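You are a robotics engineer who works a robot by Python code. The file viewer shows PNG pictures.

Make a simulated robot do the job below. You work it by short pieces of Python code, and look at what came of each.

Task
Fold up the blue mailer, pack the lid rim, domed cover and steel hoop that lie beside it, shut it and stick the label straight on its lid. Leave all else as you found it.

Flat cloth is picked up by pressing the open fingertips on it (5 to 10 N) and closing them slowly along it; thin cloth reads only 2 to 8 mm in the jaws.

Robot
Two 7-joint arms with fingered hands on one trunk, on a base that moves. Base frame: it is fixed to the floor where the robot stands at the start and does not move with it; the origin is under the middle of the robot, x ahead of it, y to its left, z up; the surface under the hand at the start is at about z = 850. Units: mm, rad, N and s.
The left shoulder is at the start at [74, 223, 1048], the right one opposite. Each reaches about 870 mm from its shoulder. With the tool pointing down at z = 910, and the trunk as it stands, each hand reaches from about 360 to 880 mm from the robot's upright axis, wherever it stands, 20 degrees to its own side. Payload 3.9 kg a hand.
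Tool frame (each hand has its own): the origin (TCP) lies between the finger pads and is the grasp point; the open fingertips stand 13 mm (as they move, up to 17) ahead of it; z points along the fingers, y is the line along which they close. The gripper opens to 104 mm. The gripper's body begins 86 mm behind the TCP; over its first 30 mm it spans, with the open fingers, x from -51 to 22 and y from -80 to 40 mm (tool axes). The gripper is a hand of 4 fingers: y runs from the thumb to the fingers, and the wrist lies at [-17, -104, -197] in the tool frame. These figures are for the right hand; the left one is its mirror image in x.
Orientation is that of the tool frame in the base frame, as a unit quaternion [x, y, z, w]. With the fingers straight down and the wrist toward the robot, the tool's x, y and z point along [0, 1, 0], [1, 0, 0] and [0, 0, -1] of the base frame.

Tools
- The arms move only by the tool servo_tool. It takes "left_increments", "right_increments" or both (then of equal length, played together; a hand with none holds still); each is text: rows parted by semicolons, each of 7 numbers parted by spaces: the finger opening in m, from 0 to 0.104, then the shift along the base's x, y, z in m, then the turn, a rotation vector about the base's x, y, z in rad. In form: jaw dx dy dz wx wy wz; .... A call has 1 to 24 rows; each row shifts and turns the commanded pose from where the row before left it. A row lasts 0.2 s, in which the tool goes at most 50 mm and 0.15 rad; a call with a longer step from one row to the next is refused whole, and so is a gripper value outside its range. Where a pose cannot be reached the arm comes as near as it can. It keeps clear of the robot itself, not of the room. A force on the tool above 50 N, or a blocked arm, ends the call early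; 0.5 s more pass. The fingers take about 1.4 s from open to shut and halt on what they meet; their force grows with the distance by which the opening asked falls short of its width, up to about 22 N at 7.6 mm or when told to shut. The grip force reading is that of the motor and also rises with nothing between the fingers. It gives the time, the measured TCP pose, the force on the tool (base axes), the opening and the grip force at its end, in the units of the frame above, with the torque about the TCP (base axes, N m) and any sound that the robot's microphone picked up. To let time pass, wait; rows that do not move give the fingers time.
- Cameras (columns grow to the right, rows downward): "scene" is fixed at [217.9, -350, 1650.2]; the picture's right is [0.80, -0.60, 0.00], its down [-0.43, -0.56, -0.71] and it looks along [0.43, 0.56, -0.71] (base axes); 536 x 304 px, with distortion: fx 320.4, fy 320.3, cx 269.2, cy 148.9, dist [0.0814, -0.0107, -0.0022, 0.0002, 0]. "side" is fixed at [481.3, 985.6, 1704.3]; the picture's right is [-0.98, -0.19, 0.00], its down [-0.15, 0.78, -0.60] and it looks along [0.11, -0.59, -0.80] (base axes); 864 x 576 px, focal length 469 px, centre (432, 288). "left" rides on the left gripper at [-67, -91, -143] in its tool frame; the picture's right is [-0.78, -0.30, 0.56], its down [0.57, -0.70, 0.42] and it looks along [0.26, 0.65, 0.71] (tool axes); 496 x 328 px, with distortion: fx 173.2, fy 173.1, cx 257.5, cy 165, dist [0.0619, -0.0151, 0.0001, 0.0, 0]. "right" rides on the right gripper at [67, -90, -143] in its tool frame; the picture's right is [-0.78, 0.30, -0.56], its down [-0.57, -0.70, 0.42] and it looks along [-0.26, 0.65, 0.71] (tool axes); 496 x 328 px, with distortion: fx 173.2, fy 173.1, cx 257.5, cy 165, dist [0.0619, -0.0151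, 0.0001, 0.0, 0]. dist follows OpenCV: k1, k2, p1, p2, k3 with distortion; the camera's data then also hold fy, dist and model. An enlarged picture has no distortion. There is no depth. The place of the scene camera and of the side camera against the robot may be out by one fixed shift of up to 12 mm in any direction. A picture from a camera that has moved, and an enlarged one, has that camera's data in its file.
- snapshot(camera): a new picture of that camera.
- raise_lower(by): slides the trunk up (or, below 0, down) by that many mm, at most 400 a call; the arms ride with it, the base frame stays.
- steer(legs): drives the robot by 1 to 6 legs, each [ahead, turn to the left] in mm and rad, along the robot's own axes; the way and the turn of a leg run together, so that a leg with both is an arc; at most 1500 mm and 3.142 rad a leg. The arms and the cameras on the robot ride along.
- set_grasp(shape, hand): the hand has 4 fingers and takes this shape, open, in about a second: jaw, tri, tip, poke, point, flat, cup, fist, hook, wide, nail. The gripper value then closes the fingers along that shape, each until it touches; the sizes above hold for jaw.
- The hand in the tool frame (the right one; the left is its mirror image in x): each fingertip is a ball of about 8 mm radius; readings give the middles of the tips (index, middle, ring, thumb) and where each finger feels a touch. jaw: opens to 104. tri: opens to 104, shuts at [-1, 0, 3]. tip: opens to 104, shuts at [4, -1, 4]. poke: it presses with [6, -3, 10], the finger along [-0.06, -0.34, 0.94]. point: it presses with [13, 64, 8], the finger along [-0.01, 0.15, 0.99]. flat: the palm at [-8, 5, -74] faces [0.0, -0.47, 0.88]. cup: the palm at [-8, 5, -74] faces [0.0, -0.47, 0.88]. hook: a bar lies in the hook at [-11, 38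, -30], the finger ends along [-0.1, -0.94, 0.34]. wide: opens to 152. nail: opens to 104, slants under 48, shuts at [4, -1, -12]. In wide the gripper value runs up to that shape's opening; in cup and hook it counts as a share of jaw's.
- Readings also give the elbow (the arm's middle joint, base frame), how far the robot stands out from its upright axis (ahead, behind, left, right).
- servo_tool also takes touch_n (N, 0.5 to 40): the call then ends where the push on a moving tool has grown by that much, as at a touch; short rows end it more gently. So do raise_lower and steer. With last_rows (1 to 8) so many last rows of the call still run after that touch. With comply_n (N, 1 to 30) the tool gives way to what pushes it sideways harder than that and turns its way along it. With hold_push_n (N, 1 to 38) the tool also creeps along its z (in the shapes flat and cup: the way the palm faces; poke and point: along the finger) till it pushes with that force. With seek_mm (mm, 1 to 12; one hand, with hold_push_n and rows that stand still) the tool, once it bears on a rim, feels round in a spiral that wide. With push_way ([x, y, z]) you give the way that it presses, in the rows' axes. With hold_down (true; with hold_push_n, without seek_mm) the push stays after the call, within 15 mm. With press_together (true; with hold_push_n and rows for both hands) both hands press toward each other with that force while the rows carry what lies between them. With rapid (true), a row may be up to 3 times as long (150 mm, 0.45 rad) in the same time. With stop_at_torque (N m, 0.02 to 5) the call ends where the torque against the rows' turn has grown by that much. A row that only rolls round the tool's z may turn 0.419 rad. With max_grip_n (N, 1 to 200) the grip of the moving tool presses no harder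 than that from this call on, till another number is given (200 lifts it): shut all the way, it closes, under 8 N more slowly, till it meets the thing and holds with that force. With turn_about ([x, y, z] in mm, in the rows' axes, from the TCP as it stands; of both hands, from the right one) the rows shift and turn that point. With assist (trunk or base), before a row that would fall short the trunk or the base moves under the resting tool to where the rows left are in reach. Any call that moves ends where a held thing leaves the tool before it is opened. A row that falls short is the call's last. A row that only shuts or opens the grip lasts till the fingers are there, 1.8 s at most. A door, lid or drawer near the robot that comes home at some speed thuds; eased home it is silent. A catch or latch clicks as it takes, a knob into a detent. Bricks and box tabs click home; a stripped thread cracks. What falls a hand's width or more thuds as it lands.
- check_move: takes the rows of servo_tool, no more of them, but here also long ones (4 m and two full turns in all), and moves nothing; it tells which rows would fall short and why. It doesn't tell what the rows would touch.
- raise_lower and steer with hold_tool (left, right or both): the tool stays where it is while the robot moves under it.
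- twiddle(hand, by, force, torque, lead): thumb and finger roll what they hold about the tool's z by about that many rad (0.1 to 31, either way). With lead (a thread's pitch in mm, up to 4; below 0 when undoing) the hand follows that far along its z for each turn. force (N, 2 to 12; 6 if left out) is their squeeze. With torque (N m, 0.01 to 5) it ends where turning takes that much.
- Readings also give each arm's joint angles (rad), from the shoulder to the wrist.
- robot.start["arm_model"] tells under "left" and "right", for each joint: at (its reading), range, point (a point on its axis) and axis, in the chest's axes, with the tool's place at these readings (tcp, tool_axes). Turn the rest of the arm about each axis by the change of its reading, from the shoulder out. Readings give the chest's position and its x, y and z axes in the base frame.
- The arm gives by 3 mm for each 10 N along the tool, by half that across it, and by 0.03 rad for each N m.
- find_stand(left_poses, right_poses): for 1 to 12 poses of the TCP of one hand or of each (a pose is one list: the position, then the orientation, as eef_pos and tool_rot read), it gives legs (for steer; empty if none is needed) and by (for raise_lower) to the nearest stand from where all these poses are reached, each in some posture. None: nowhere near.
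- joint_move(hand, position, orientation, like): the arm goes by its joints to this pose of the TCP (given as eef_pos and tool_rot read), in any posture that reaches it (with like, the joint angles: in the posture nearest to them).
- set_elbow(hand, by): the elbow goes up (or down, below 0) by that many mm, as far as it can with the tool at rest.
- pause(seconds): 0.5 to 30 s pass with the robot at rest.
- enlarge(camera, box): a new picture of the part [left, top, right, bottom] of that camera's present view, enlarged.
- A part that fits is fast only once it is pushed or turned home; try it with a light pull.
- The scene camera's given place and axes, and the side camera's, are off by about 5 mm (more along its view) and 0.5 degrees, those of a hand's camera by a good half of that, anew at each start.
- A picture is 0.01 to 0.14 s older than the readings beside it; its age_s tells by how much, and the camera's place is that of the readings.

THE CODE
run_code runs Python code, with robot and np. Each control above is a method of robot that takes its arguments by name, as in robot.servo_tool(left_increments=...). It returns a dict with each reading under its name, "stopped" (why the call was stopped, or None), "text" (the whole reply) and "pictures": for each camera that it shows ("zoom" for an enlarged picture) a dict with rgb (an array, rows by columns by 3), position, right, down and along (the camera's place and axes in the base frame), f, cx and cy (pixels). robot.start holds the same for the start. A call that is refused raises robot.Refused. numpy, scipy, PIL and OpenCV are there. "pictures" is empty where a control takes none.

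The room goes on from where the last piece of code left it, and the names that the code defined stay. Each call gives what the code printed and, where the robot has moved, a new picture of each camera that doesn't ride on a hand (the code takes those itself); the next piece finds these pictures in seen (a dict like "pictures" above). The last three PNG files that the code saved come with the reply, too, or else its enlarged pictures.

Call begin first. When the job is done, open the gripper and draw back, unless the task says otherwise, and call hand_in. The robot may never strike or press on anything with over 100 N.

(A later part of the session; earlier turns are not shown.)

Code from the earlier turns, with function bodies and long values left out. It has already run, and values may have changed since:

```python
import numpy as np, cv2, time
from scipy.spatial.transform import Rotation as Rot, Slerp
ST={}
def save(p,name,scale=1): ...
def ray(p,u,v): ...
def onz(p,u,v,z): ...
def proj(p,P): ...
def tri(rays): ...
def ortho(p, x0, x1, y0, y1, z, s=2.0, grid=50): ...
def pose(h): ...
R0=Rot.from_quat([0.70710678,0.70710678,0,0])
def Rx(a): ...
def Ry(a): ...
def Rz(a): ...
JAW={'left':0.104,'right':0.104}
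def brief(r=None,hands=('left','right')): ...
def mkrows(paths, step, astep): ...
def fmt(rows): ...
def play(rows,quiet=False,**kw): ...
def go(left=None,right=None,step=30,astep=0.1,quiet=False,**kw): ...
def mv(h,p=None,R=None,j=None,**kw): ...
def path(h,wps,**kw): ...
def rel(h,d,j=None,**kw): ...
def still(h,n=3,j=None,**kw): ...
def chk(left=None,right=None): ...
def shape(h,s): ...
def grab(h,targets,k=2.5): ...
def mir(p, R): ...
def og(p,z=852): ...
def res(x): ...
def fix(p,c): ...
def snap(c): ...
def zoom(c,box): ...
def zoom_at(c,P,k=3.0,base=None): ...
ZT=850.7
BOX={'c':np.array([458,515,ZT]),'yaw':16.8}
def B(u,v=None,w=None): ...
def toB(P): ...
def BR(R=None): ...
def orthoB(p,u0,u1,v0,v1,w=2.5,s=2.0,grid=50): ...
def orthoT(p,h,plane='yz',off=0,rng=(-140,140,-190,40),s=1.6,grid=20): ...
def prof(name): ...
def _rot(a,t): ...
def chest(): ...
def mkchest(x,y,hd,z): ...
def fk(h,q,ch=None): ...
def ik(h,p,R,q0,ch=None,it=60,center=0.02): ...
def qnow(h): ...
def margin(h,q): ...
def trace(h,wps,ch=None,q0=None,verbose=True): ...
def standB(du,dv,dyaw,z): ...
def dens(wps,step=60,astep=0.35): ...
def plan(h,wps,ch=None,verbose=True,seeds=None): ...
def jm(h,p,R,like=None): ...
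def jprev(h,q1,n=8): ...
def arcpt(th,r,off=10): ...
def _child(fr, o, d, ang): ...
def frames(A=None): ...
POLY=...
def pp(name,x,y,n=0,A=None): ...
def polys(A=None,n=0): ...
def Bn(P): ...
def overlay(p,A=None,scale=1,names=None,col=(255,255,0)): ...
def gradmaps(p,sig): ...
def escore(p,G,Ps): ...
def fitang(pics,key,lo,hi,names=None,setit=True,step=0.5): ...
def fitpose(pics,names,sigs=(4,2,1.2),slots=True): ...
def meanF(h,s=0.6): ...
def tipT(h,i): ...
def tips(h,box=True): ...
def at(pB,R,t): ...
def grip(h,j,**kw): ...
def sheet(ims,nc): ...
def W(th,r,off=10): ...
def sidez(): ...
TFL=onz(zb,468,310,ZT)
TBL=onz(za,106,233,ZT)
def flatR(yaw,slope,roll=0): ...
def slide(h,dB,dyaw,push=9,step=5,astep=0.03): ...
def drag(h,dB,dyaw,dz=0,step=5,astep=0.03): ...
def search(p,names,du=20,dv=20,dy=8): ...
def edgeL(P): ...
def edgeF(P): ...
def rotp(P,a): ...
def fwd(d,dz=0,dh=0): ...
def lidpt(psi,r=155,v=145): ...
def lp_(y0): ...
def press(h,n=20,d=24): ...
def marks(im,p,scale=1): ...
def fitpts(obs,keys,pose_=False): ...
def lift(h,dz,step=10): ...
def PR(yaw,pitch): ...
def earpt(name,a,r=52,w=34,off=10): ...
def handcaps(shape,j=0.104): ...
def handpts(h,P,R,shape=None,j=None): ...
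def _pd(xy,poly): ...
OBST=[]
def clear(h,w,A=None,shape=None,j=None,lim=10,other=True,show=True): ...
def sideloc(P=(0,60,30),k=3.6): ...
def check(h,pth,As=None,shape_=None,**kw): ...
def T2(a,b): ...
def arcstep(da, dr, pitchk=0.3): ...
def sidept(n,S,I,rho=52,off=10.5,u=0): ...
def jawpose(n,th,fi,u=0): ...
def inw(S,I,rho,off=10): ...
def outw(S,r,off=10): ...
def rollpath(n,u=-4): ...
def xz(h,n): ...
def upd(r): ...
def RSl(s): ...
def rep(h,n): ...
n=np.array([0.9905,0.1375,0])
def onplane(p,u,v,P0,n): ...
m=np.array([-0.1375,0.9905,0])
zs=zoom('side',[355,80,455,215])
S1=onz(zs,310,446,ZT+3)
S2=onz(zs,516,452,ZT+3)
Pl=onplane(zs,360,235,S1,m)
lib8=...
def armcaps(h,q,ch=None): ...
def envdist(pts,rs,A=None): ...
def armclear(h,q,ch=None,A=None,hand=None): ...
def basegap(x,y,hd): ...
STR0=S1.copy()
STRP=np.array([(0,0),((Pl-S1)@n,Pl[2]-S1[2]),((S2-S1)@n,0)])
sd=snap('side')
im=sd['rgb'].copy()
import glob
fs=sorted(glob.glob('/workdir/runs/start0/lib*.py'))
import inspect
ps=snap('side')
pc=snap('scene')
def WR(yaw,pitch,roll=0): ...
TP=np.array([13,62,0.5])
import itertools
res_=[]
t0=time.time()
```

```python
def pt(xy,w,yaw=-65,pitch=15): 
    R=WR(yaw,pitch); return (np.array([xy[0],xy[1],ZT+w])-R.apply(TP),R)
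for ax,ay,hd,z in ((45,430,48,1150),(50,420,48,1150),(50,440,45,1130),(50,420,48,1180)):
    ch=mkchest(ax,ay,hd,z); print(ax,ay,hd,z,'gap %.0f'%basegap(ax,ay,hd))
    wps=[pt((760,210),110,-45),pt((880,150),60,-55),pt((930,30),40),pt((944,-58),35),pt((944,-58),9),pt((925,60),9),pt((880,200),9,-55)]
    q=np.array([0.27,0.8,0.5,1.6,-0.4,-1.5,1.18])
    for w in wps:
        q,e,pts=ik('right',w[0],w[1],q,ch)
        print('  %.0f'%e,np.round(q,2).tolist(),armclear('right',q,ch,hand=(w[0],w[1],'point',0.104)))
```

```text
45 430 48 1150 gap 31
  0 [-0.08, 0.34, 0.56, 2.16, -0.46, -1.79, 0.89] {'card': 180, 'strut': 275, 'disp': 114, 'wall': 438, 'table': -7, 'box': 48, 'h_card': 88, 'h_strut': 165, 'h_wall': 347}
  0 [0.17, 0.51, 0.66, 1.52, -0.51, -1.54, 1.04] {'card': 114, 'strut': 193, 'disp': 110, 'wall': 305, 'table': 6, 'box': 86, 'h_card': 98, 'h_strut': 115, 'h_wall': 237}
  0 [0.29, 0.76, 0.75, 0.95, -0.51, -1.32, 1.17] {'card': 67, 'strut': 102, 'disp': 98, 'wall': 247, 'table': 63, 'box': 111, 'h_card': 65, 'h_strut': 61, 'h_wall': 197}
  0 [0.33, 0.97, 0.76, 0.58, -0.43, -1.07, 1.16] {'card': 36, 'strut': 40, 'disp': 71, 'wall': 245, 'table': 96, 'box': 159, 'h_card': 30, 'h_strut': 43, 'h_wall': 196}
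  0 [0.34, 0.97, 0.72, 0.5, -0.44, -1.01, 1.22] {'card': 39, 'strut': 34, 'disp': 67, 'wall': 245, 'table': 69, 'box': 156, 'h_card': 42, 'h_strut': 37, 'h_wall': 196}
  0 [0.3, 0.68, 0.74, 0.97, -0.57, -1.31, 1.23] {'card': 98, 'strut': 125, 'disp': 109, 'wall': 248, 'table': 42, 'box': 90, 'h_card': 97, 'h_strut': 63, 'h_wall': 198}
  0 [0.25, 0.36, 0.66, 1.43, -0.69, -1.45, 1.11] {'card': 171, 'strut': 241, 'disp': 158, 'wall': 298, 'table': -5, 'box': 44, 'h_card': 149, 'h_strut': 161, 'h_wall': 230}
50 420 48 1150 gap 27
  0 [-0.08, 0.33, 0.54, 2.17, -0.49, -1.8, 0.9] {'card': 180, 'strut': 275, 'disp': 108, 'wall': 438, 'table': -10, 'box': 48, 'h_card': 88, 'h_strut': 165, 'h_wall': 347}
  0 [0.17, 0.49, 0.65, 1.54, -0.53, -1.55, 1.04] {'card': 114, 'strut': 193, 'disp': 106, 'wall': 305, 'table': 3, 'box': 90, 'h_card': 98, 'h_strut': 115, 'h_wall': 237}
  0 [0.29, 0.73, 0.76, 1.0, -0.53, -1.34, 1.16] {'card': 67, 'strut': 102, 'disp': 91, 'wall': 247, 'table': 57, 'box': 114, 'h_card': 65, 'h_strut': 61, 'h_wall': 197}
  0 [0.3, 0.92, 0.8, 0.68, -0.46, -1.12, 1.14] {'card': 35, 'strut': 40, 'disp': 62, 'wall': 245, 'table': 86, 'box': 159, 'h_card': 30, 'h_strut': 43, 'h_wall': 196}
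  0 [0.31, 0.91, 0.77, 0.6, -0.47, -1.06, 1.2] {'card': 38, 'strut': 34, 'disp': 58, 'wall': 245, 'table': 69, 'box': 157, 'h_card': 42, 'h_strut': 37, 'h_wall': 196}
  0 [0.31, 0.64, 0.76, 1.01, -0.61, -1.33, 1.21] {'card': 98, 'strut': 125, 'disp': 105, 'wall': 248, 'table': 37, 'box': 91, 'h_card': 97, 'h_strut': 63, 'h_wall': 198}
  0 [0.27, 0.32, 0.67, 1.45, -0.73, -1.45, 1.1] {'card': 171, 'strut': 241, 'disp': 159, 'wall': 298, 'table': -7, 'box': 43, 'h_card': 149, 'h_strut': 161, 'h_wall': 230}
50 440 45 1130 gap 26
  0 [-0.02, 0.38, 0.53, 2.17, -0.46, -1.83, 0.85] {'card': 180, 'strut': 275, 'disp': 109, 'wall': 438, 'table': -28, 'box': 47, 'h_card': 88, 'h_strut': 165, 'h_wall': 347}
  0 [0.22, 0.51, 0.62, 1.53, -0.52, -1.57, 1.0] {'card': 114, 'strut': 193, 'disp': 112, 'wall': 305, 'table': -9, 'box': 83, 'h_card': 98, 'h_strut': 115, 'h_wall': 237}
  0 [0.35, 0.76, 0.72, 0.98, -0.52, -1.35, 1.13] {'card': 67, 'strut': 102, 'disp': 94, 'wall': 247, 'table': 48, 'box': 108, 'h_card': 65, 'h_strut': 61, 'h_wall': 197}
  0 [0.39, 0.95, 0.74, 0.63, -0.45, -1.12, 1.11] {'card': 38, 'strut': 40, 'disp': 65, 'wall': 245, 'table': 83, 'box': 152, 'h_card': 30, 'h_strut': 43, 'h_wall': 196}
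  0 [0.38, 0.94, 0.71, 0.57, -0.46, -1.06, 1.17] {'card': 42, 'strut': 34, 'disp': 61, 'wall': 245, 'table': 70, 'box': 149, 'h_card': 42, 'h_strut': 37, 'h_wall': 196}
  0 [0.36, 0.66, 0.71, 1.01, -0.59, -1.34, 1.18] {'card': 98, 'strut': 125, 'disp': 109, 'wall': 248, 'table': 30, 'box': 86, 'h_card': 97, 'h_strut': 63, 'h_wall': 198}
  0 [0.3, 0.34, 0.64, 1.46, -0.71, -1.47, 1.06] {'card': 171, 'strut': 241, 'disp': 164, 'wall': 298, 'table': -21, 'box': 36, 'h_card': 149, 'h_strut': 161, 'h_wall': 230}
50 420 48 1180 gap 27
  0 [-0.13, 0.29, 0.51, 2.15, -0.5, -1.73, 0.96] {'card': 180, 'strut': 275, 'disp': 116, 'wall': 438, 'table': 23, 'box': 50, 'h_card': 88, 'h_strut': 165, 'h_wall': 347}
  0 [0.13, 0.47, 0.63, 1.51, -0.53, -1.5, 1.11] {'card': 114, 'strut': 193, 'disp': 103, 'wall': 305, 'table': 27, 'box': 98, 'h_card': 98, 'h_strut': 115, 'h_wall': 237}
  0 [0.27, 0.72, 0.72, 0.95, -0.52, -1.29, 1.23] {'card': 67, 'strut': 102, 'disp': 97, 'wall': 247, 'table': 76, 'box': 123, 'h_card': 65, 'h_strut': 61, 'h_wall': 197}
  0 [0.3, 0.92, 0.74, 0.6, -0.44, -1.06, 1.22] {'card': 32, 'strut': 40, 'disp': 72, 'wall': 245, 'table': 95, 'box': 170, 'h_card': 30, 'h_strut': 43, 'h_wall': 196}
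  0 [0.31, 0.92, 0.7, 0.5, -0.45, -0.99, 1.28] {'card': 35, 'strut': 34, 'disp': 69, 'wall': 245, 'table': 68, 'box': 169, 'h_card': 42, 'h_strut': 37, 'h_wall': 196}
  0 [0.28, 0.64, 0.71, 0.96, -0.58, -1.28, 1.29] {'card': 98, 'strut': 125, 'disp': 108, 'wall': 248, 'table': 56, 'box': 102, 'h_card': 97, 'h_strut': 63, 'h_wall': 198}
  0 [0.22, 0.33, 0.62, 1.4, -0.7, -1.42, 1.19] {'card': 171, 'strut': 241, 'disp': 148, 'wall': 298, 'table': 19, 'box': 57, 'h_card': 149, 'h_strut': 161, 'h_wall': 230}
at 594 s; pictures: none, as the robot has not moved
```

```python
def ac(h,show=True):
    o=armclear(h,qnow(h),hand=(*pose(h),ST[h+'_shape'],JAW[h]))
    if show: print('  ',h,'q',np.round(qnow(h),2).tolist(),'elbow',ST[h+'_elbow'],o)
    return o
shape('right','point')
w=pt((770,200),150,-40,10)
print(chk(right=w)[:300]); clear('right',w)
mv('right',*w); ac('right')
r=upd(robot.steer(legs=[[0,0.27]],hold_tool='right')); brief(r); print(ST['robot x, y, heading']); ac('right'); ac('left')
```

```text
every row is in reach
right fingertips at the last pose, as now bent (base frame): [[771.0, 198.0, 1002.0], [694.0, 231.0, 1042.0], [679.0, 219.0, 1044.0], [749.0, 227.0, 1022.0]]
     clear
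  right pos [714.  228.6 989.7] F [-0.3, 0.7, -0.2] T [0.0, -0.02, -0.02] w 96.1 gf 0.0
   right q [0.39, 0.59, -0.35, 1.78, -0.11, -1.77, 1.32] elbow [343.8, 104.9, 1036.4] {'card': 163, 'strut': 261, 'disp': 87, 'wall': 432, 'table': 130, 'box': 113, 'h_card': 68, 'h_strut': 154, 'h_wall': 340}
  left pos [ 223.   818.7 1013.7] F [0.0, -0.5, 1.2] T [0.0, -0.03, 0.03] w 54.3 gf 0.0
  right pos [715.3 229.8 989.1] F [-0.5, 1.1, 0.5] T [0.01, 0.04, -0.01] w 96.1 gf 0.0
[35.4, 392.4, 0.562]
   right q [0.02, 0.73, -0.01, 1.99, -0.07, -1.78, 1.33] elbow [349.3, 102.3, 1033.2] {'card': 162, 'strut': 261, 'disp': 83, 'wall': 431, 'table': 127, 'box': 113, 'h_card': 69, 'h_strut': 155, 'h_wall': 339}
   left q [-0.03, 0.28, 0.26, 2.51, 0.98, -2.01, -0.52] elbow [-54.5, 702.5, 971.7] {'card': 844, 'strut': 939, 'disp': 705, 'wall': 810, 'table': 302, 'box': 293, 'h_card': 790, 'h_strut': 884, 'h_wall': 737}
at 601 s; pictures: scene, side
```

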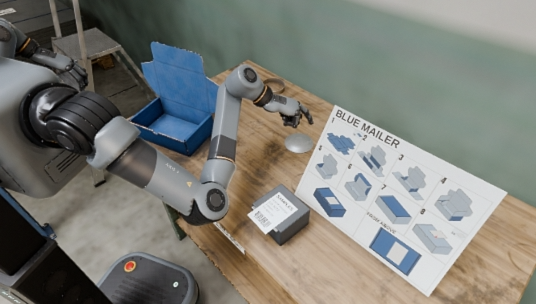

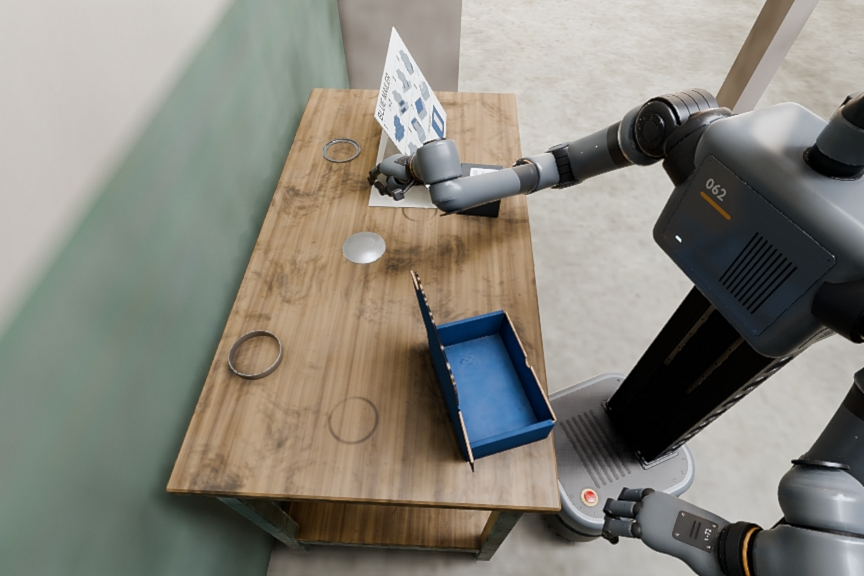

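```python
w=pt((850,180),130,-50,12); clear('right',w)
mv('right',*w); ac('right')
r=upd(robot.steer(legs=[[0,0.276],[28,0]],hold_tool='right')); brief(r); print(ST['robot x, y, heading']); ac('right')
x,y,hd=ST['robot x, y, heading']; print('gap',basegap(x,y,np.degrees(hd)), ST['chest position'])
```

```text
clear
  right pos [804.1 217.9 968.2] F [-0.3, -0.9, 0.0] T [-0.02, 0.04, -0.02] w 96.1 gf 0.0
   right q [0.3, 0.73, -0.1, 1.53, -0.11, -1.69, 1.43] elbow [406.2, 148.1, 1048.4] {'card': 124, 'strut': 226, 'disp': 81, 'wall': 336, 'table': 136, 'box': 95, 'h_card': 68, 'h_strut': 140, 'h_wall': 259}
  left pos [ 116.9  874.3 1014.6] F [0.2, 0.2, 0.3] T [0.0, -0.01, -0.02] w 54.3 gf 0.0
  right pos [804.  218.5 967.7] F [0.8, 0.6, 0.2] T [0.0, -0.02, -0.01] w 96.1 gf 0.1
[48.7, 415.9, 0.85]
   right q [-0.22, 0.77, 0.35, 1.77, -0.05, -1.67, 1.42] elbow [401.3, 155.6, 1050.4] {'card': 124, 'strut': 225, 'disp': 83, 'wall': 338, 'table': 133, 'box': 95, 'h_card': 68, 'h_strut': 140, 'h_wall': 259}
gap 28.837670144461015 [53.3, 413.9, 1249.8]
at 605 s; pictures: scene, side
```

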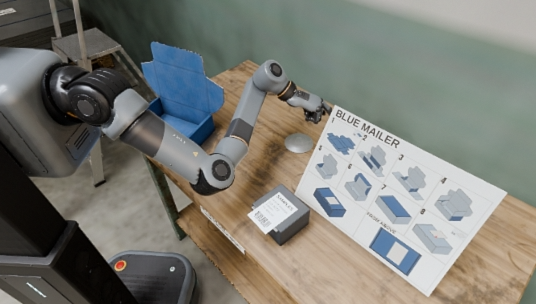

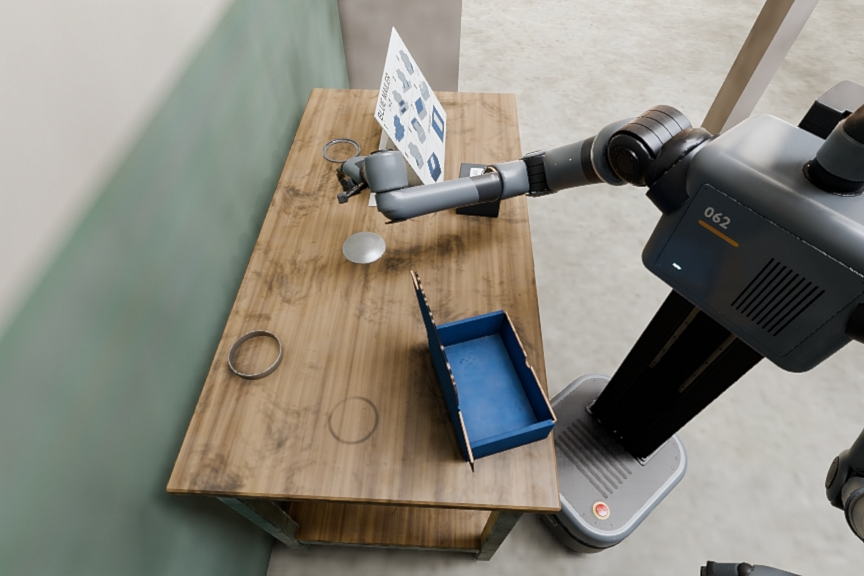

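```python
r=upd(robot.raise_lower(by=-60,hold_tool='right')); brief(r,['right']); ac('right'); print(ST['chest position'])
def pred(h,wps,sh=None,j=None,A=None):
    q=qnow(h)
    for w in wps:
        for ww in dens([(fk(h,q)[0],Rot.from_matrix(fk(h,q)[1])),w])[1:]:
            q,e,pts=ik(h,ww[0],ww[1],q)
        print('  %.0f'%e,np.round(q,2).tolist(),armclear(h,q,A=A,hand=(w[0],w[1],sh or ST[h+'_shape'],JAW[h] if j is None else j)))
wps=[pt((910,110),70,-60),pt((930,30),40),pt((944,-58),30),pt((944,-58),9)]
pred('right',wps)
mv('right',*wps[0]); ac('right')
p=snap('right'); save(p,'a.png',2.5)
z=zoom_at('right',[949.5,-77.5,ZT+5],4,p); save(z,'b.png',2)
```

```text
right pos [802.8 218.4 967.9] F [0.0, -0.6, 1.3] T [-0.04, 0.0, 0.03] w 96.1 gf 0.0
   right q [-0.18, 0.83, 0.42, 1.84, 0.0, -1.79, 1.34] elbow [419.5, 156.2, 1000.4] {'card': 126, 'strut': 228, 'disp': 45, 'wall': 337, 'table': 88, 'box': 93, 'h_card': 67, 'h_strut': 140, 'h_wall': 260}
[54.2, 416.0, 1191.5]
  0 [-0.02, 0.84, 0.37, 1.36, -0.12, -1.57, 1.44] {'card': 94, 'strut': 165, 'disp': 64, 'wall': 269, 'table': 89, 'box': 164, 'h_card': 98, 'h_strut': 96, 'h_wall': 212}
  0 [0.06, 0.88, 0.41, 1.03, -0.15, -1.37, 1.44] {'card': 68, 'strut': 102, 'disp': 64, 'wall': 247, 'table': 97, 'box': 187, 'h_card': 65, 'h_strut': 61, 'h_wall': 197}
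  0 [0.12, 0.99, 0.42, 0.68, -0.1, -1.1, 1.37] {'card': 15, 'strut': 38, 'disp': 57, 'wall': 245, 'table': 88, 'box': 203, 'h_card': 32, 'h_strut': 42, 'h_wall': 196}
  0 [0.16, 0.98, 0.39, 0.59, -0.11, -1.04, 1.41] {'card': 19, 'strut': 34, 'disp': 55, 'wall': 245, 'table': 67, 'box': 196, 'h_card': 42, 'h_strut': 37, 'h_wall': 196}
  right pos [871.3 155.  907. ] F [0.4, 0.4, -0.8] T [0.0, -0.02, 0.02] w 96.1 gf 0.0
   right q [-0.04, 0.9, 0.32, 1.36, -0.04, -1.58, 1.47] elbow [452.4, 179.4, 1018.2] {'card': 93, 'strut': 165, 'disp': 63, 'wall': 265, 'table': 99, 'box': 168, 'h_card': 98, 'h_strut': 98, 'h_wall': 210}
at 608 s; pictures: scene, side, a.png, b.png
```

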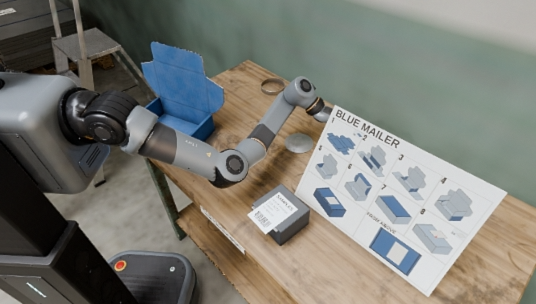

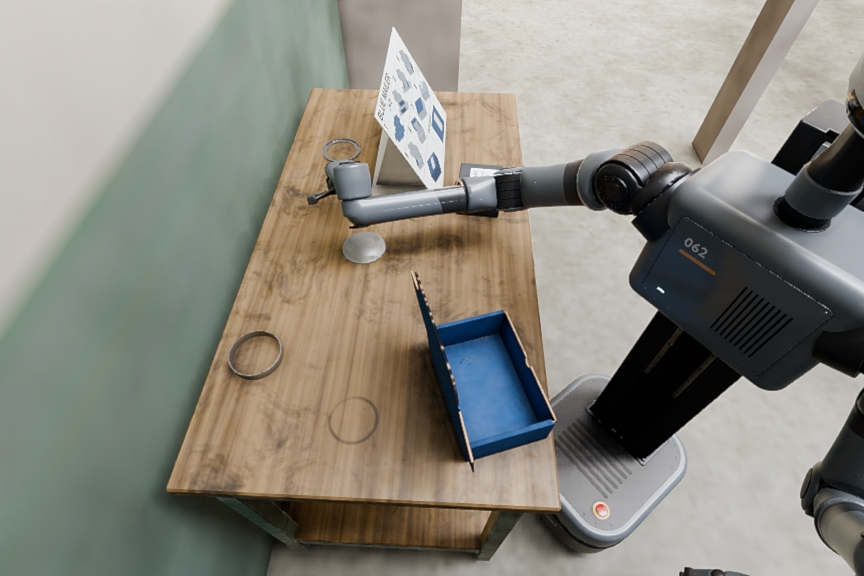

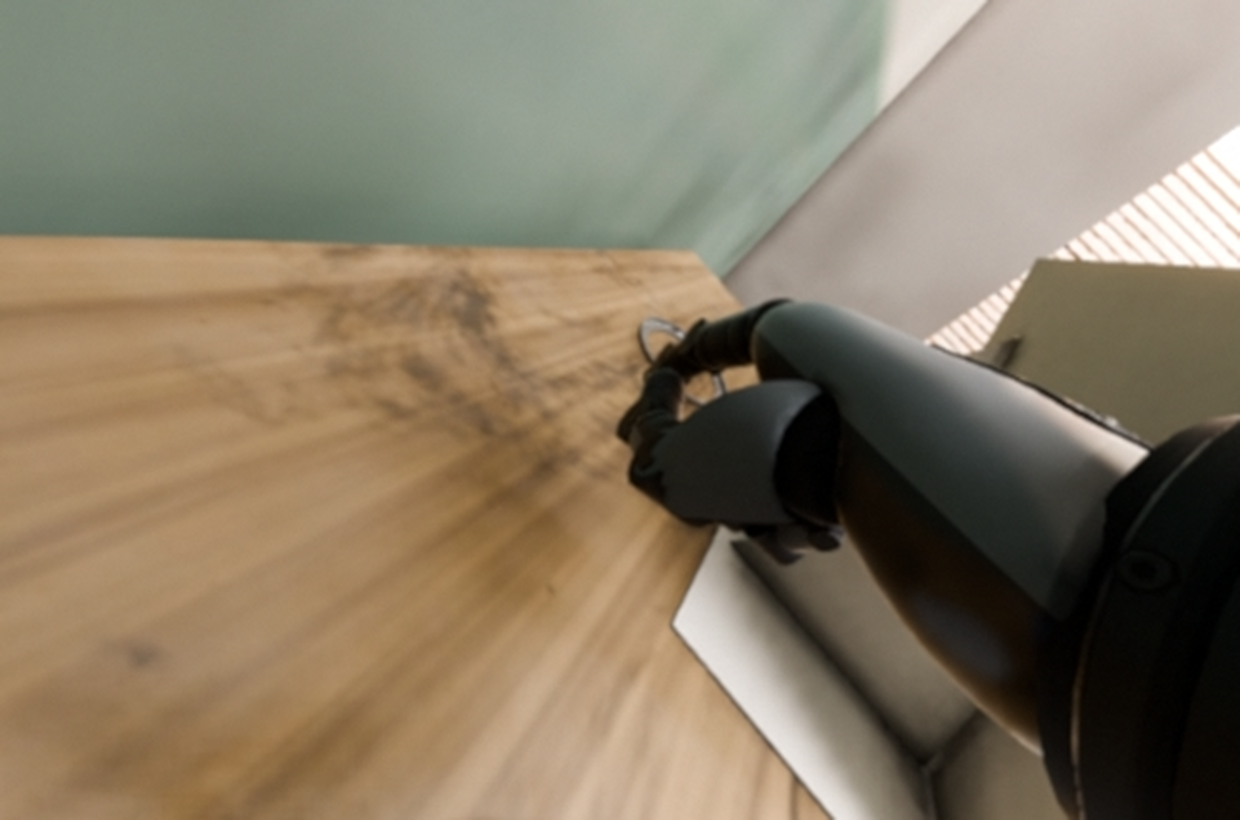

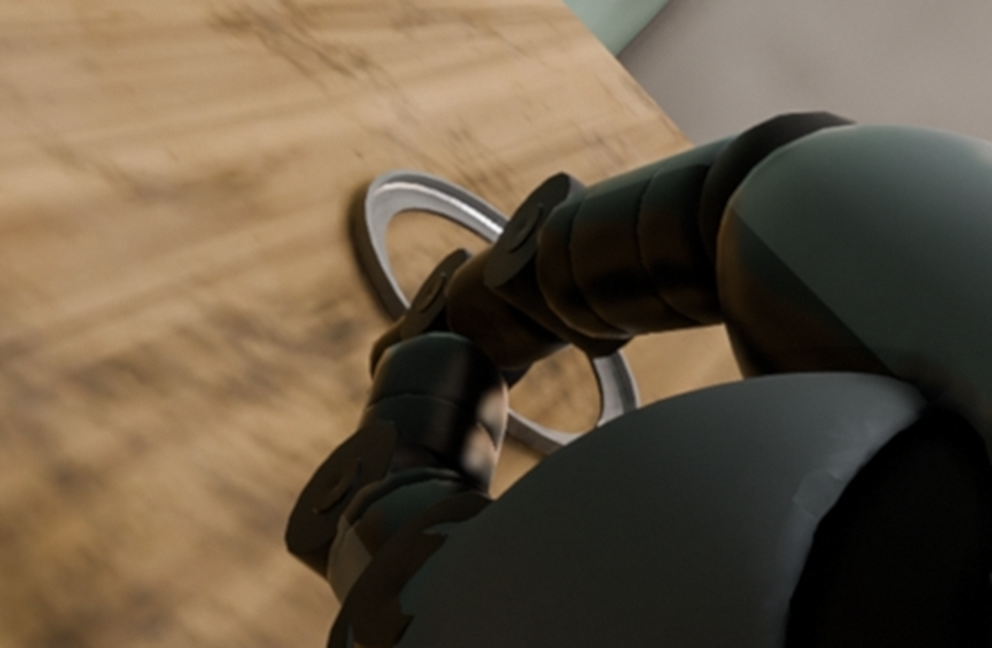

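```python
r=upd(robot.set_elbow(hand='right',by=-35)); ac('right')
pred('right',[pt((930,30),40),pt((944,-50),28),pt((944,-50),9)])
mv('right',*pt((930,30),40)); o=ac('right')
pred('right',[pt((944,-50),28),pt((944,-50),9)])
mv('right',*pt((938,-15),32)); o=ac('right')
pred('right',[pt((944,-50),28),pt((944,-50),9)])
```

```text
right q [0.1, 0.71, 0.51, 1.31, -0.31, -1.53, 1.28] elbow [450.4, 226.2, 982.1] {'card': 93, 'strut': 165, 'disp': 74, 'wall': 266, 'table': 70, 'box': 148, 'h_card': 98, 'h_strut': 98, 'h_wall': 209}
  0 [0.16, 0.78, 0.58, 0.99, -0.35, -1.34, 1.32] {'card': 67, 'strut': 102, 'disp': 78, 'wall': 247, 'table': 84, 'box': 152, 'h_card': 65, 'h_strut': 61, 'h_wall': 197}
  0 [0.21, 0.92, 0.61, 0.66, -0.31, -1.1, 1.3] {'card': 30, 'strut': 43, 'disp': 62, 'wall': 244, 'table': 87, 'box': 180, 'h_card': 35, 'h_strut': 46, 'h_wall': 194}
  0 [0.23, 0.91, 0.58, 0.59, -0.32, -1.04, 1.34] {'card': 33, 'strut': 38, 'disp': 61, 'wall': 244, 'table': 67, 'box': 177, 'h_card': 44, 'h_strut': 42, 'h_wall': 194}
  right pos [892.3  77.2 873.2] F [0.5, 1.2, 0.0] T [0.01, -0.01, -0.01] w 96.1 gf 0.1
   right q [0.14, 0.81, 0.53, 0.99, -0.3, -1.35, 1.36] elbow [472.8, 218.9, 1006.5] {'card': 68, 'strut': 101, 'disp': 73, 'wall': 246, 'table': 88, 'box': 162, 'h_card': 66, 'h_strut': 60, 'h_wall': 196}
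  0 [0.18, 0.93, 0.56, 0.68, -0.25, -1.11, 1.32] {'card': 28, 'strut': 43, 'disp': 59, 'wall': 244, 'table': 86, 'box': 185, 'h_card': 35, 'h_strut': 46, 'h_wall': 194}
  0 [0.2, 0.93, 0.53, 0.6, -0.27, -1.05, 1.36] {'card': 31, 'strut': 38, 'disp': 58, 'wall': 244, 'table': 67, 'box': 181, 'h_card': 44, 'h_strut': 42, 'h_wall': 194}
  right pos [902.6  38.2 867.1] F [0.3, -0.5, 0.4] T [0.0, 0.0, 0.01] w 96.1 gf 0.1
   right q [0.14, 0.87, 0.55, 0.86, -0.26, -1.22, 1.35] elbow [477.8, 212.9, 1019.2] {'card': 49, 'strut': 68, 'disp': 61, 'wall': 244, 'table': 91, 'box': 175, 'h_card': 45, 'h_strut': 58, 'h_wall': 195}
  0 [0.17, 0.93, 0.55, 0.68, -0.24, -1.11, 1.33] {'card': 27, 'strut': 43, 'disp': 58, 'wall': 244, 'table': 86, 'box': 186, 'h_card': 35, 'h_strut': 46, 'h_wall': 194}
  0 [0.2, 0.93, 0.52, 0.61, -0.25, -1.06, 1.36] {'card': 30, 'strut': 38, 'disp': 57, 'wall': 244, 'table': 67, 'box': 182, 'h_card': 44, 'h_strut': 42, 'h_wall': 194}
at 611 s; pictures: scene, side
```

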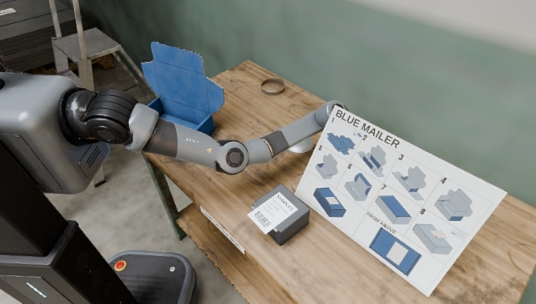

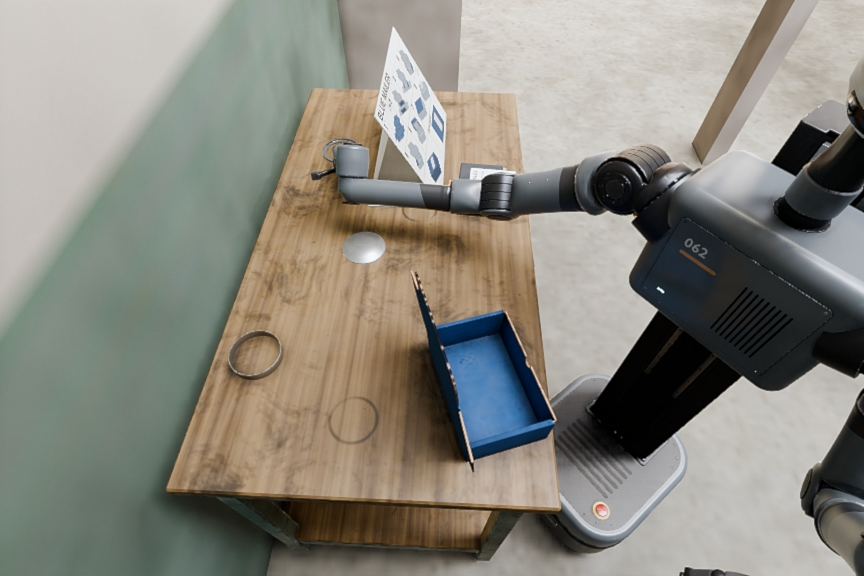

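```python
mv('right',*pt((944,-50),26),step=15,touch_n=4); ac('right'); print(tips('right',False))
p=snap('right')
def circ(p,c,r,z,im=None,scale=1,col=(255,0,0)):
    im=cv2.resize(p['rgb'],None,fx=scale,fy=scale,interpolation=cv2.INTER_CUBIC) if im is None else im
    a=np.linspace(0,2*np.pi,60); uv=(proj(p,np.stack([c[0]+r*np.cos(a),c[1]+r*np.sin(a),z+0*a],1))+0.5)*scale-0.5
    for u,v in uv: cv2.circle(im,(int(round(u)),int(round(v))),1,col,-1)
    return im
z=zoom_at('right',[949.5,-77.5,ZT+5],3,p); im=circ(z,(949.5,-77.5),54,ZT+9,scale=2); circ(z,(949.5,-77.5),43,ZT+2,im,2,(0,255,0)); save(im,'b.png')
```

```text
right pos [903.5  -1.7 861. ] F [0.5, -0.3, -0.3] T [-0.01, 0.01, 0.01] w 96.1 gf 0.0
   right q [0.16, 0.93, 0.55, 0.7, -0.23, -1.12, 1.32] elbow [490.4, 207.2, 1035.3] {'card': 26, 'strut': 41, 'disp': 56, 'wall': 246, 'table': 86, 'box': 188, 'h_card': 33, 'h_strut': 43, 'h_wall': 198}
[[941.1 -49.9 875.8]
 [885.2  13.5 913.6]
 [865.8   8.8 918. ]
 [929.5 -13.9 894.4]]
at 613 s; pictures: scene, side, b.png
```

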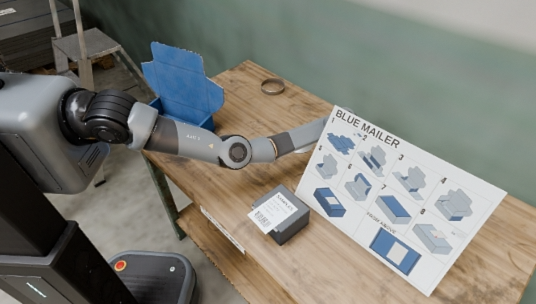

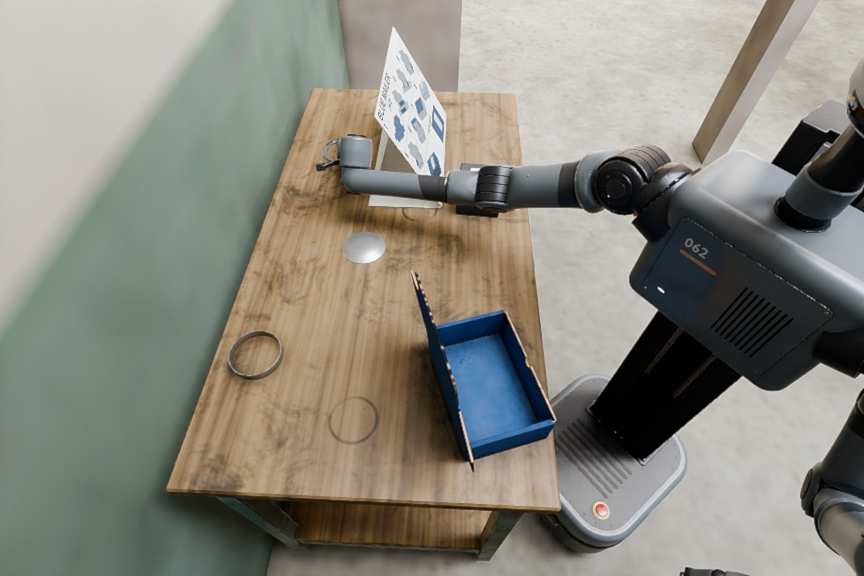

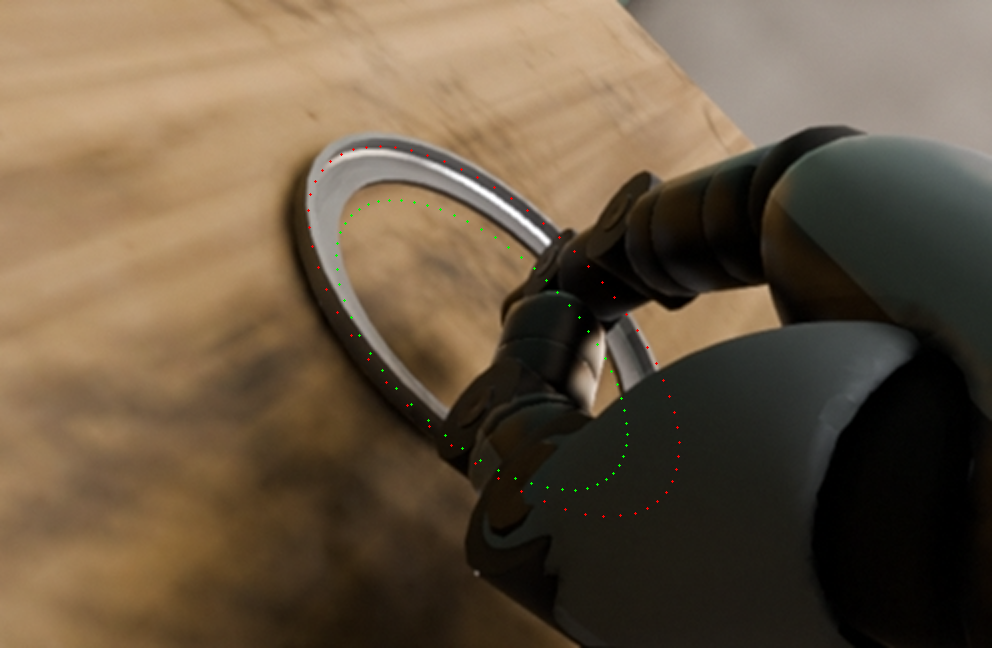

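```python
rel('right',[7,-1,0]); 
r=rel('right',[0,0,-22],step=4,touch_n=2.5); print(tips('right',False)[0], r.get('right_touch')); ac('right')
```

```text
right pos [910.3  -3.4 861.5] F [0.5, 0.4, -0.4] T [0.03, 0.0, 0.03] w 96.1 gf 0.0
  right pos [911.6  -2.6 840.4] F [0.8, 0.4, 0.8] T [-0.07, -0.08, -0.02] w 96.1 gf 0.0
[949.4 -52.7 856.5] [[12.5, 61.4, 6.1], None, None, None]
   right q [0.24, 0.96, 0.47, 0.52, -0.24, -1.02, 1.38] elbow [502.9, 223.7, 1045.7] {'card': 31, 'strut': 40, 'disp': 63, 'wall': 240, 'table': 63, 'box': 182, 'h_card': 50, 'h_strut': 44, 'h_wall': 189}
at 615 s; pictures: scene, side
```

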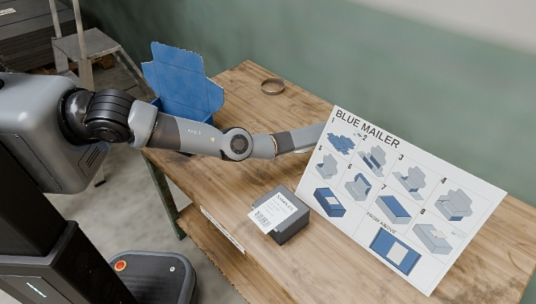

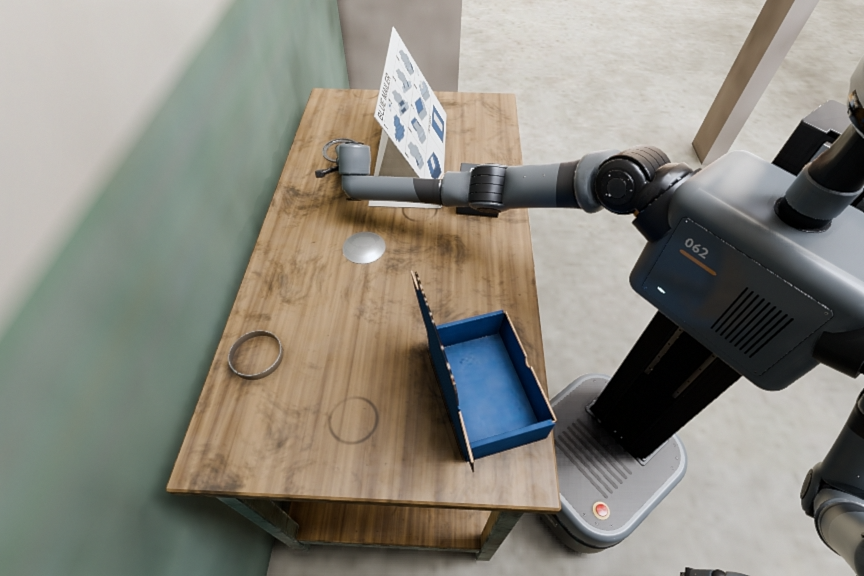

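```python
P,R=pose('right')
for d in ([-3,20,2.2],[-15,70,0],[-20,80,0]):
    r=rel('right',d,step=8,touch_n=6); print(tips('right',False)[0], r.get('right_touch')); ac('right')
    if r.get('stopped'): break
p=snap('right'); z=zoom_at('right',tips('right',False)[0]+[10,-40,0],2.5,p); save(z,'b.png',2)
```

```text
right pos [907.4  15.  840.6] F [0.8, 0.4, -0.4] T [0.0, -0.01, 0.02] w 0.0 gf 0.1
[945.2 -35.1 856.7] [[13.6, 58.0, 4.1], None, None, None]
   right q [0.19, 0.91, 0.5, 0.66, -0.26, -1.1, 1.38] elbow [489.5, 220.7, 1031.8] {'card': 42, 'strut': 50, 'disp': 59, 'wall': 241, 'table': 65, 'box': 176, 'h_card': 52, 'h_strut': 53, 'h_wall': 191}
  right pos [892.   86.3 840.7] F [0.4, -0.3, 0.2] T [0.0, -0.02, 0.01] w 95.9 gf 0.1
[929.7  37.2 856.6] None
   right q [0.15, 0.77, 0.51, 0.94, -0.33, -1.3, 1.41] elbow [467.7, 230.1, 1000.3] {'card': 86, 'strut': 105, 'disp': 75, 'wall': 246, 'table': 64, 'box': 151, 'h_card': 84, 'h_strut': 55, 'h_wall': 197}
  right pos [871.3 165.5 842.3] F [0.0, -0.8, 1.4] T [-0.04, -0.04, 0.02] w 0.0 gf 0.1
[909.3 116.7 859.3] [[12.8, 58.8, 3.5], None, None, None]
   right q [0.16, 0.65, 0.46, 1.13, -0.41, -1.46, 1.45] elbow [449.0, 254.3, 972.8] {'card': 132, 'strut': 179, 'disp': 91, 'wall': 255, 'table': 54, 'box': 121, 'h_card': 135, 'h_strut': 97, 'h_wall': 207}
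at 624 s; pictures: scene, side, b.png
```

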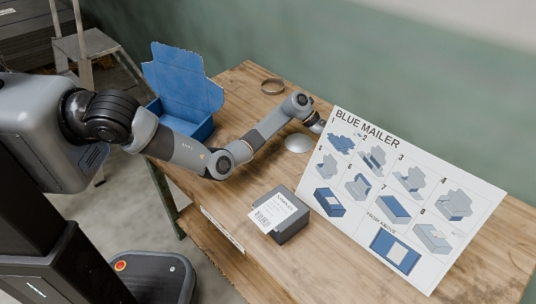

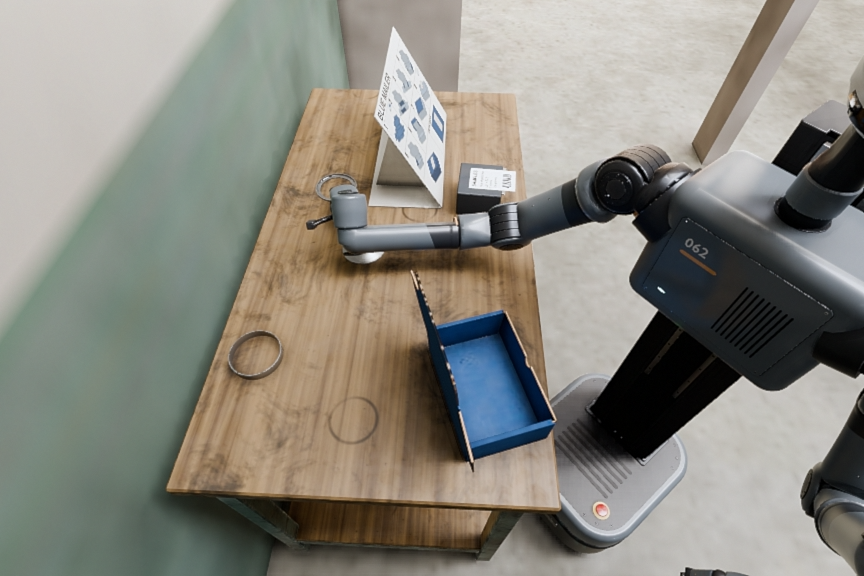

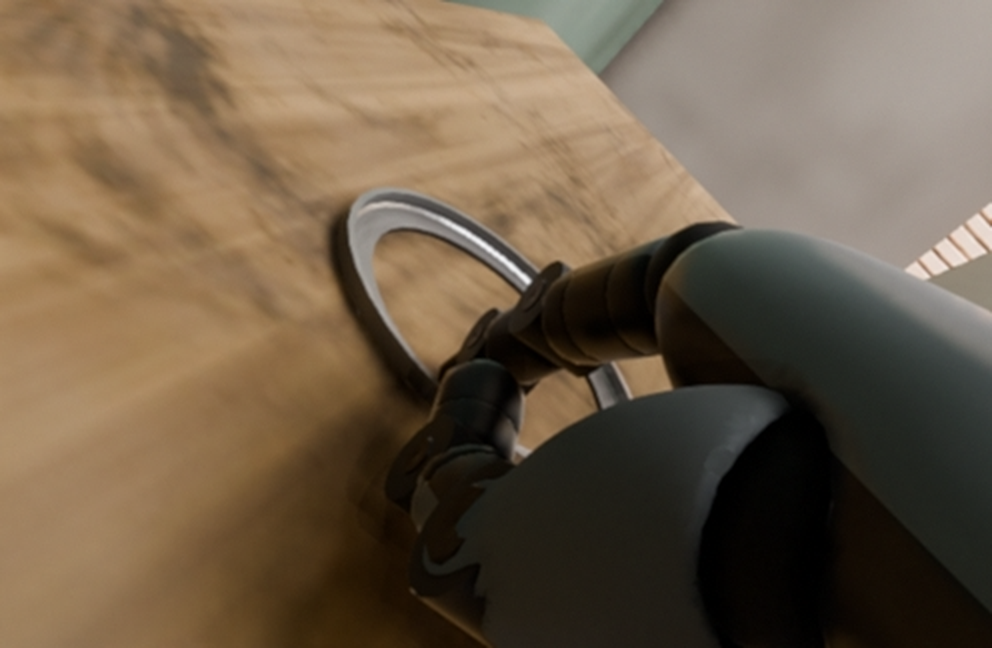

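```python
r=upd(robot.set_elbow(hand='right',by=40)); ac('right'); print(tips('right',False)[0])
wps=[pt((908,200),7.5,-48),pt((905,290),7.5,-28),pt((898,368),7.5,-8)]
pred('right',wps)
for w in wps:
    r=mv('right',*w,step=10,astep=0.04,touch_n=6); print(tips('right',False)[0], r.get('right_touch')); o=ac('right')
    if r.get('stopped') or min(o.values())<25: break
p=snap('right'); z=zoom_at('right',tips('right',False)[0]+[10,-40,0],2.5,p); save(z,'b.png',2)
```

```text
right q [0.02, 0.9, 0.13, 1.2, -0.02, -1.53, 1.68] elbow [459.2, 192.5, 1013.3] {'card': 116, 'strut': 179, 'disp': 71, 'wall': 256, 'table': 63, 'box': 158, 'h_card': 135, 'h_strut': 96, 'h_wall': 207}
[908.6 117.1 858.1]
  0 [-0.07, 0.82, 0.14, 1.44, -0.09, -1.46, 1.55] {'card': 138, 'strut': 225, 'disp': 54, 'wall': 287, 'table': 64, 'box': 106, 'h_card': 162, 'h_strut': 158, 'h_wall': 202}
  0 [-0.15, 0.78, 0.12, 1.62, -0.09, -1.3, 1.38] {'card': 155, 'strut': 247, 'disp': 45, 'wall': 312, 'table': 65, 'box': 61, 'h_card': 194, 'h_strut': 225, 'h_wall': 193}
  0 [-0.21, 0.81, 0.09, 1.71, -0.01, -1.08, 1.2] {'card': 160, 'strut': 250, 'disp': 42, 'wall': 324, 'table': 68, 'box': 45, 'h_card': 206, 'h_strut': 283, 'h_wall': 189}
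  right pos [859.8 238.  843.2] F [-0.2, -0.5, 1.4] T [-0.04, -0.01, 0.0] w 95.8 gf 0.2
[910.2 202.  861.2] None
   right q [-0.09, 0.88, 0.1, 1.46, -0.03, -1.46, 1.6] elbow [439.6, 175.1, 1004.5] {'card': 133, 'strut': 225, 'disp': 51, 'wall': 286, 'table': 65, 'box': 105, 'h_card': 164, 'h_strut': 160, 'h_wall': 200}
  right pos [844.4 306.2 841.7] F [-0.2, -0.1, 0.8] T [0.0, -0.06, 0.01] w 0.0 gf 0.0
[903.6 289.1 857.5] [[15.2, 59.7, 5.4], None, None, None]
   right q [-0.18, 0.89, 0.04, 1.64, -0.02, -1.31, 1.48] elbow [424.4, 155.3, 1004.6] {'card': 147, 'strut': 237, 'disp': 42, 'wall': 313, 'table': 65, 'box': 63, 'h_card': 195, 'h_strut': 224, 'h_wall': 195}
  right pos [839.1 362.7 842. ] F [0.2, -0.5, 0.9] T [0.03, -0.07, -0.02] w 96.1 gf 0.1
[900.6 367.2 858. ] [[14.9, 61.3, 4.4], None, None, None]
   right q [-0.24, 0.94, 0.01, 1.72, 0.05, -1.06, 1.33] elbow [422.2, 139.5, 1021.8] {'card': 150, 'strut': 239, 'disp': 42, 'wall': 323, 'table': 65, 'box': 53, 'h_card': 204, 'h_strut': 282, 'h_wall': 187}
at 634 s; pictures: scene, side, b.png
```

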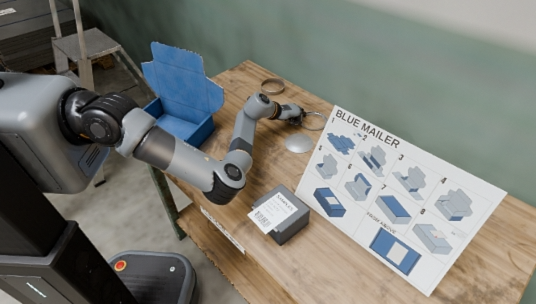

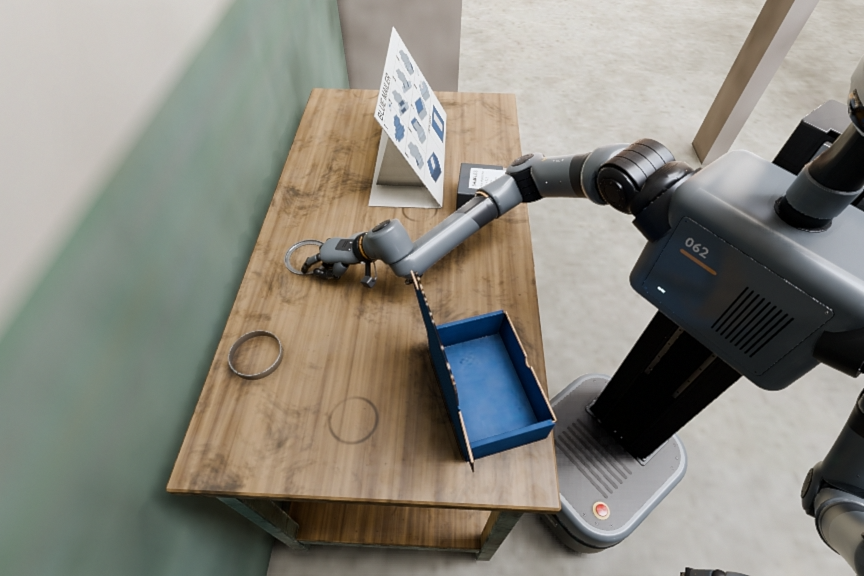

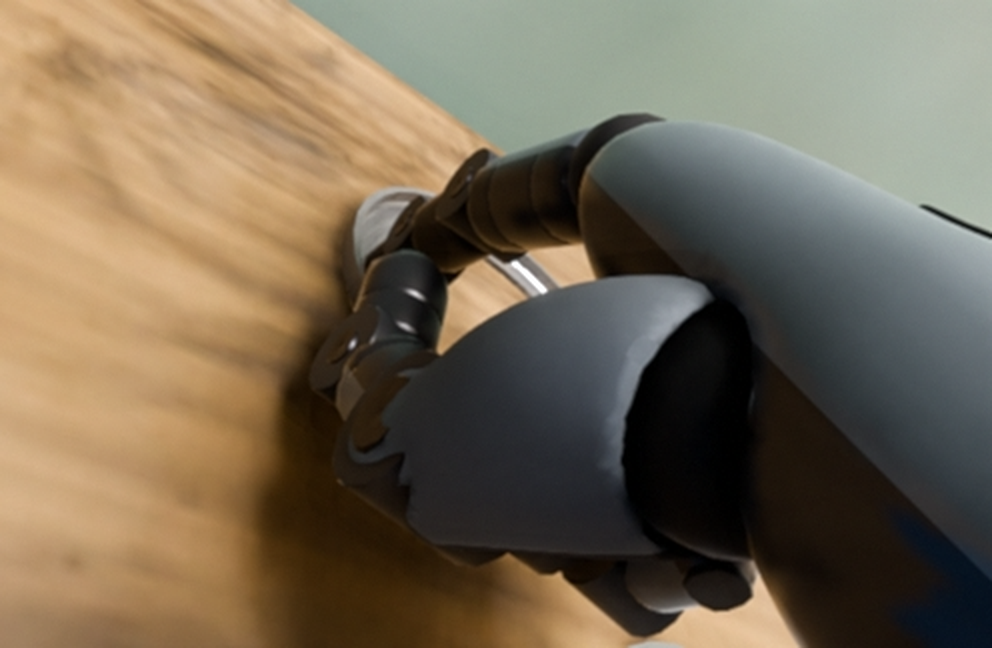

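```python
rel('right',[0,-8,2],step=10); rel('right',[0,0,50],step=20)
r=upd(robot.raise_lower(by=50)); 
w=(np.array([880,330,ZT+110]),WR(-10,0)); pred('right',[w]); mv('right',*w); shape('right','wide'); ac('right')
print(ST['right_fingertips'],ST['right_grip_width'])
p=snap('right'); save(p,'a.png',2.5)
ps=snap('side'); z=zoom_at('side',[850,300,ZT],5,ps); save(z,'b.png',1.5)
save(ortho(z,720,980,200,400,ZT+9,4),'c.png')
```

```text
right pos [840.9 355.4 844.9] F [-0.1, -0.2, -0.2] T [-0.01, 0.0, 0.0] w 96.1 gf 0.0
  right pos [839.8 353.5 894.6] F [-0.1, -0.8, 0.2] T [-0.02, 0.0, 0.0] w 0.2 gf 0.1
  0 [-0.09, 1.16, 0.12, 1.57, 0.62, -1.24, 1.03] {'card': 151, 'strut': 237, 'disp': 137, 'wall': 250, 'table': 206, 'box': 127, 'h_card': 163, 'h_strut': 270, 'h_wall': 150}
  right pos [879.  327.7 959.6] F [-0.4, -0.2, 0.5] T [0.0, 0.0, 0.0] w 0.2 gf 0.0
   right q [-0.08, 1.13, 0.14, 1.57, 0.6, -1.25, 1.01] elbow [470.7, 156.0, 1121.5] {'card': 151, 'strut': 237, 'disp': 131, 'wall': 251, 'table': 198, 'box': 128, 'h_card': 160, 'h_strut': 267, 'h_wall': 129}
[[14.9, 81.8, -14.2], [-10.7, 80.9, -10.8], [-36.4, 73.0, -10.9], [2.6, -69.2, -4.2]] 136.3
at 639 s; pictures: scene, side, a.png, b.png, c.png
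```

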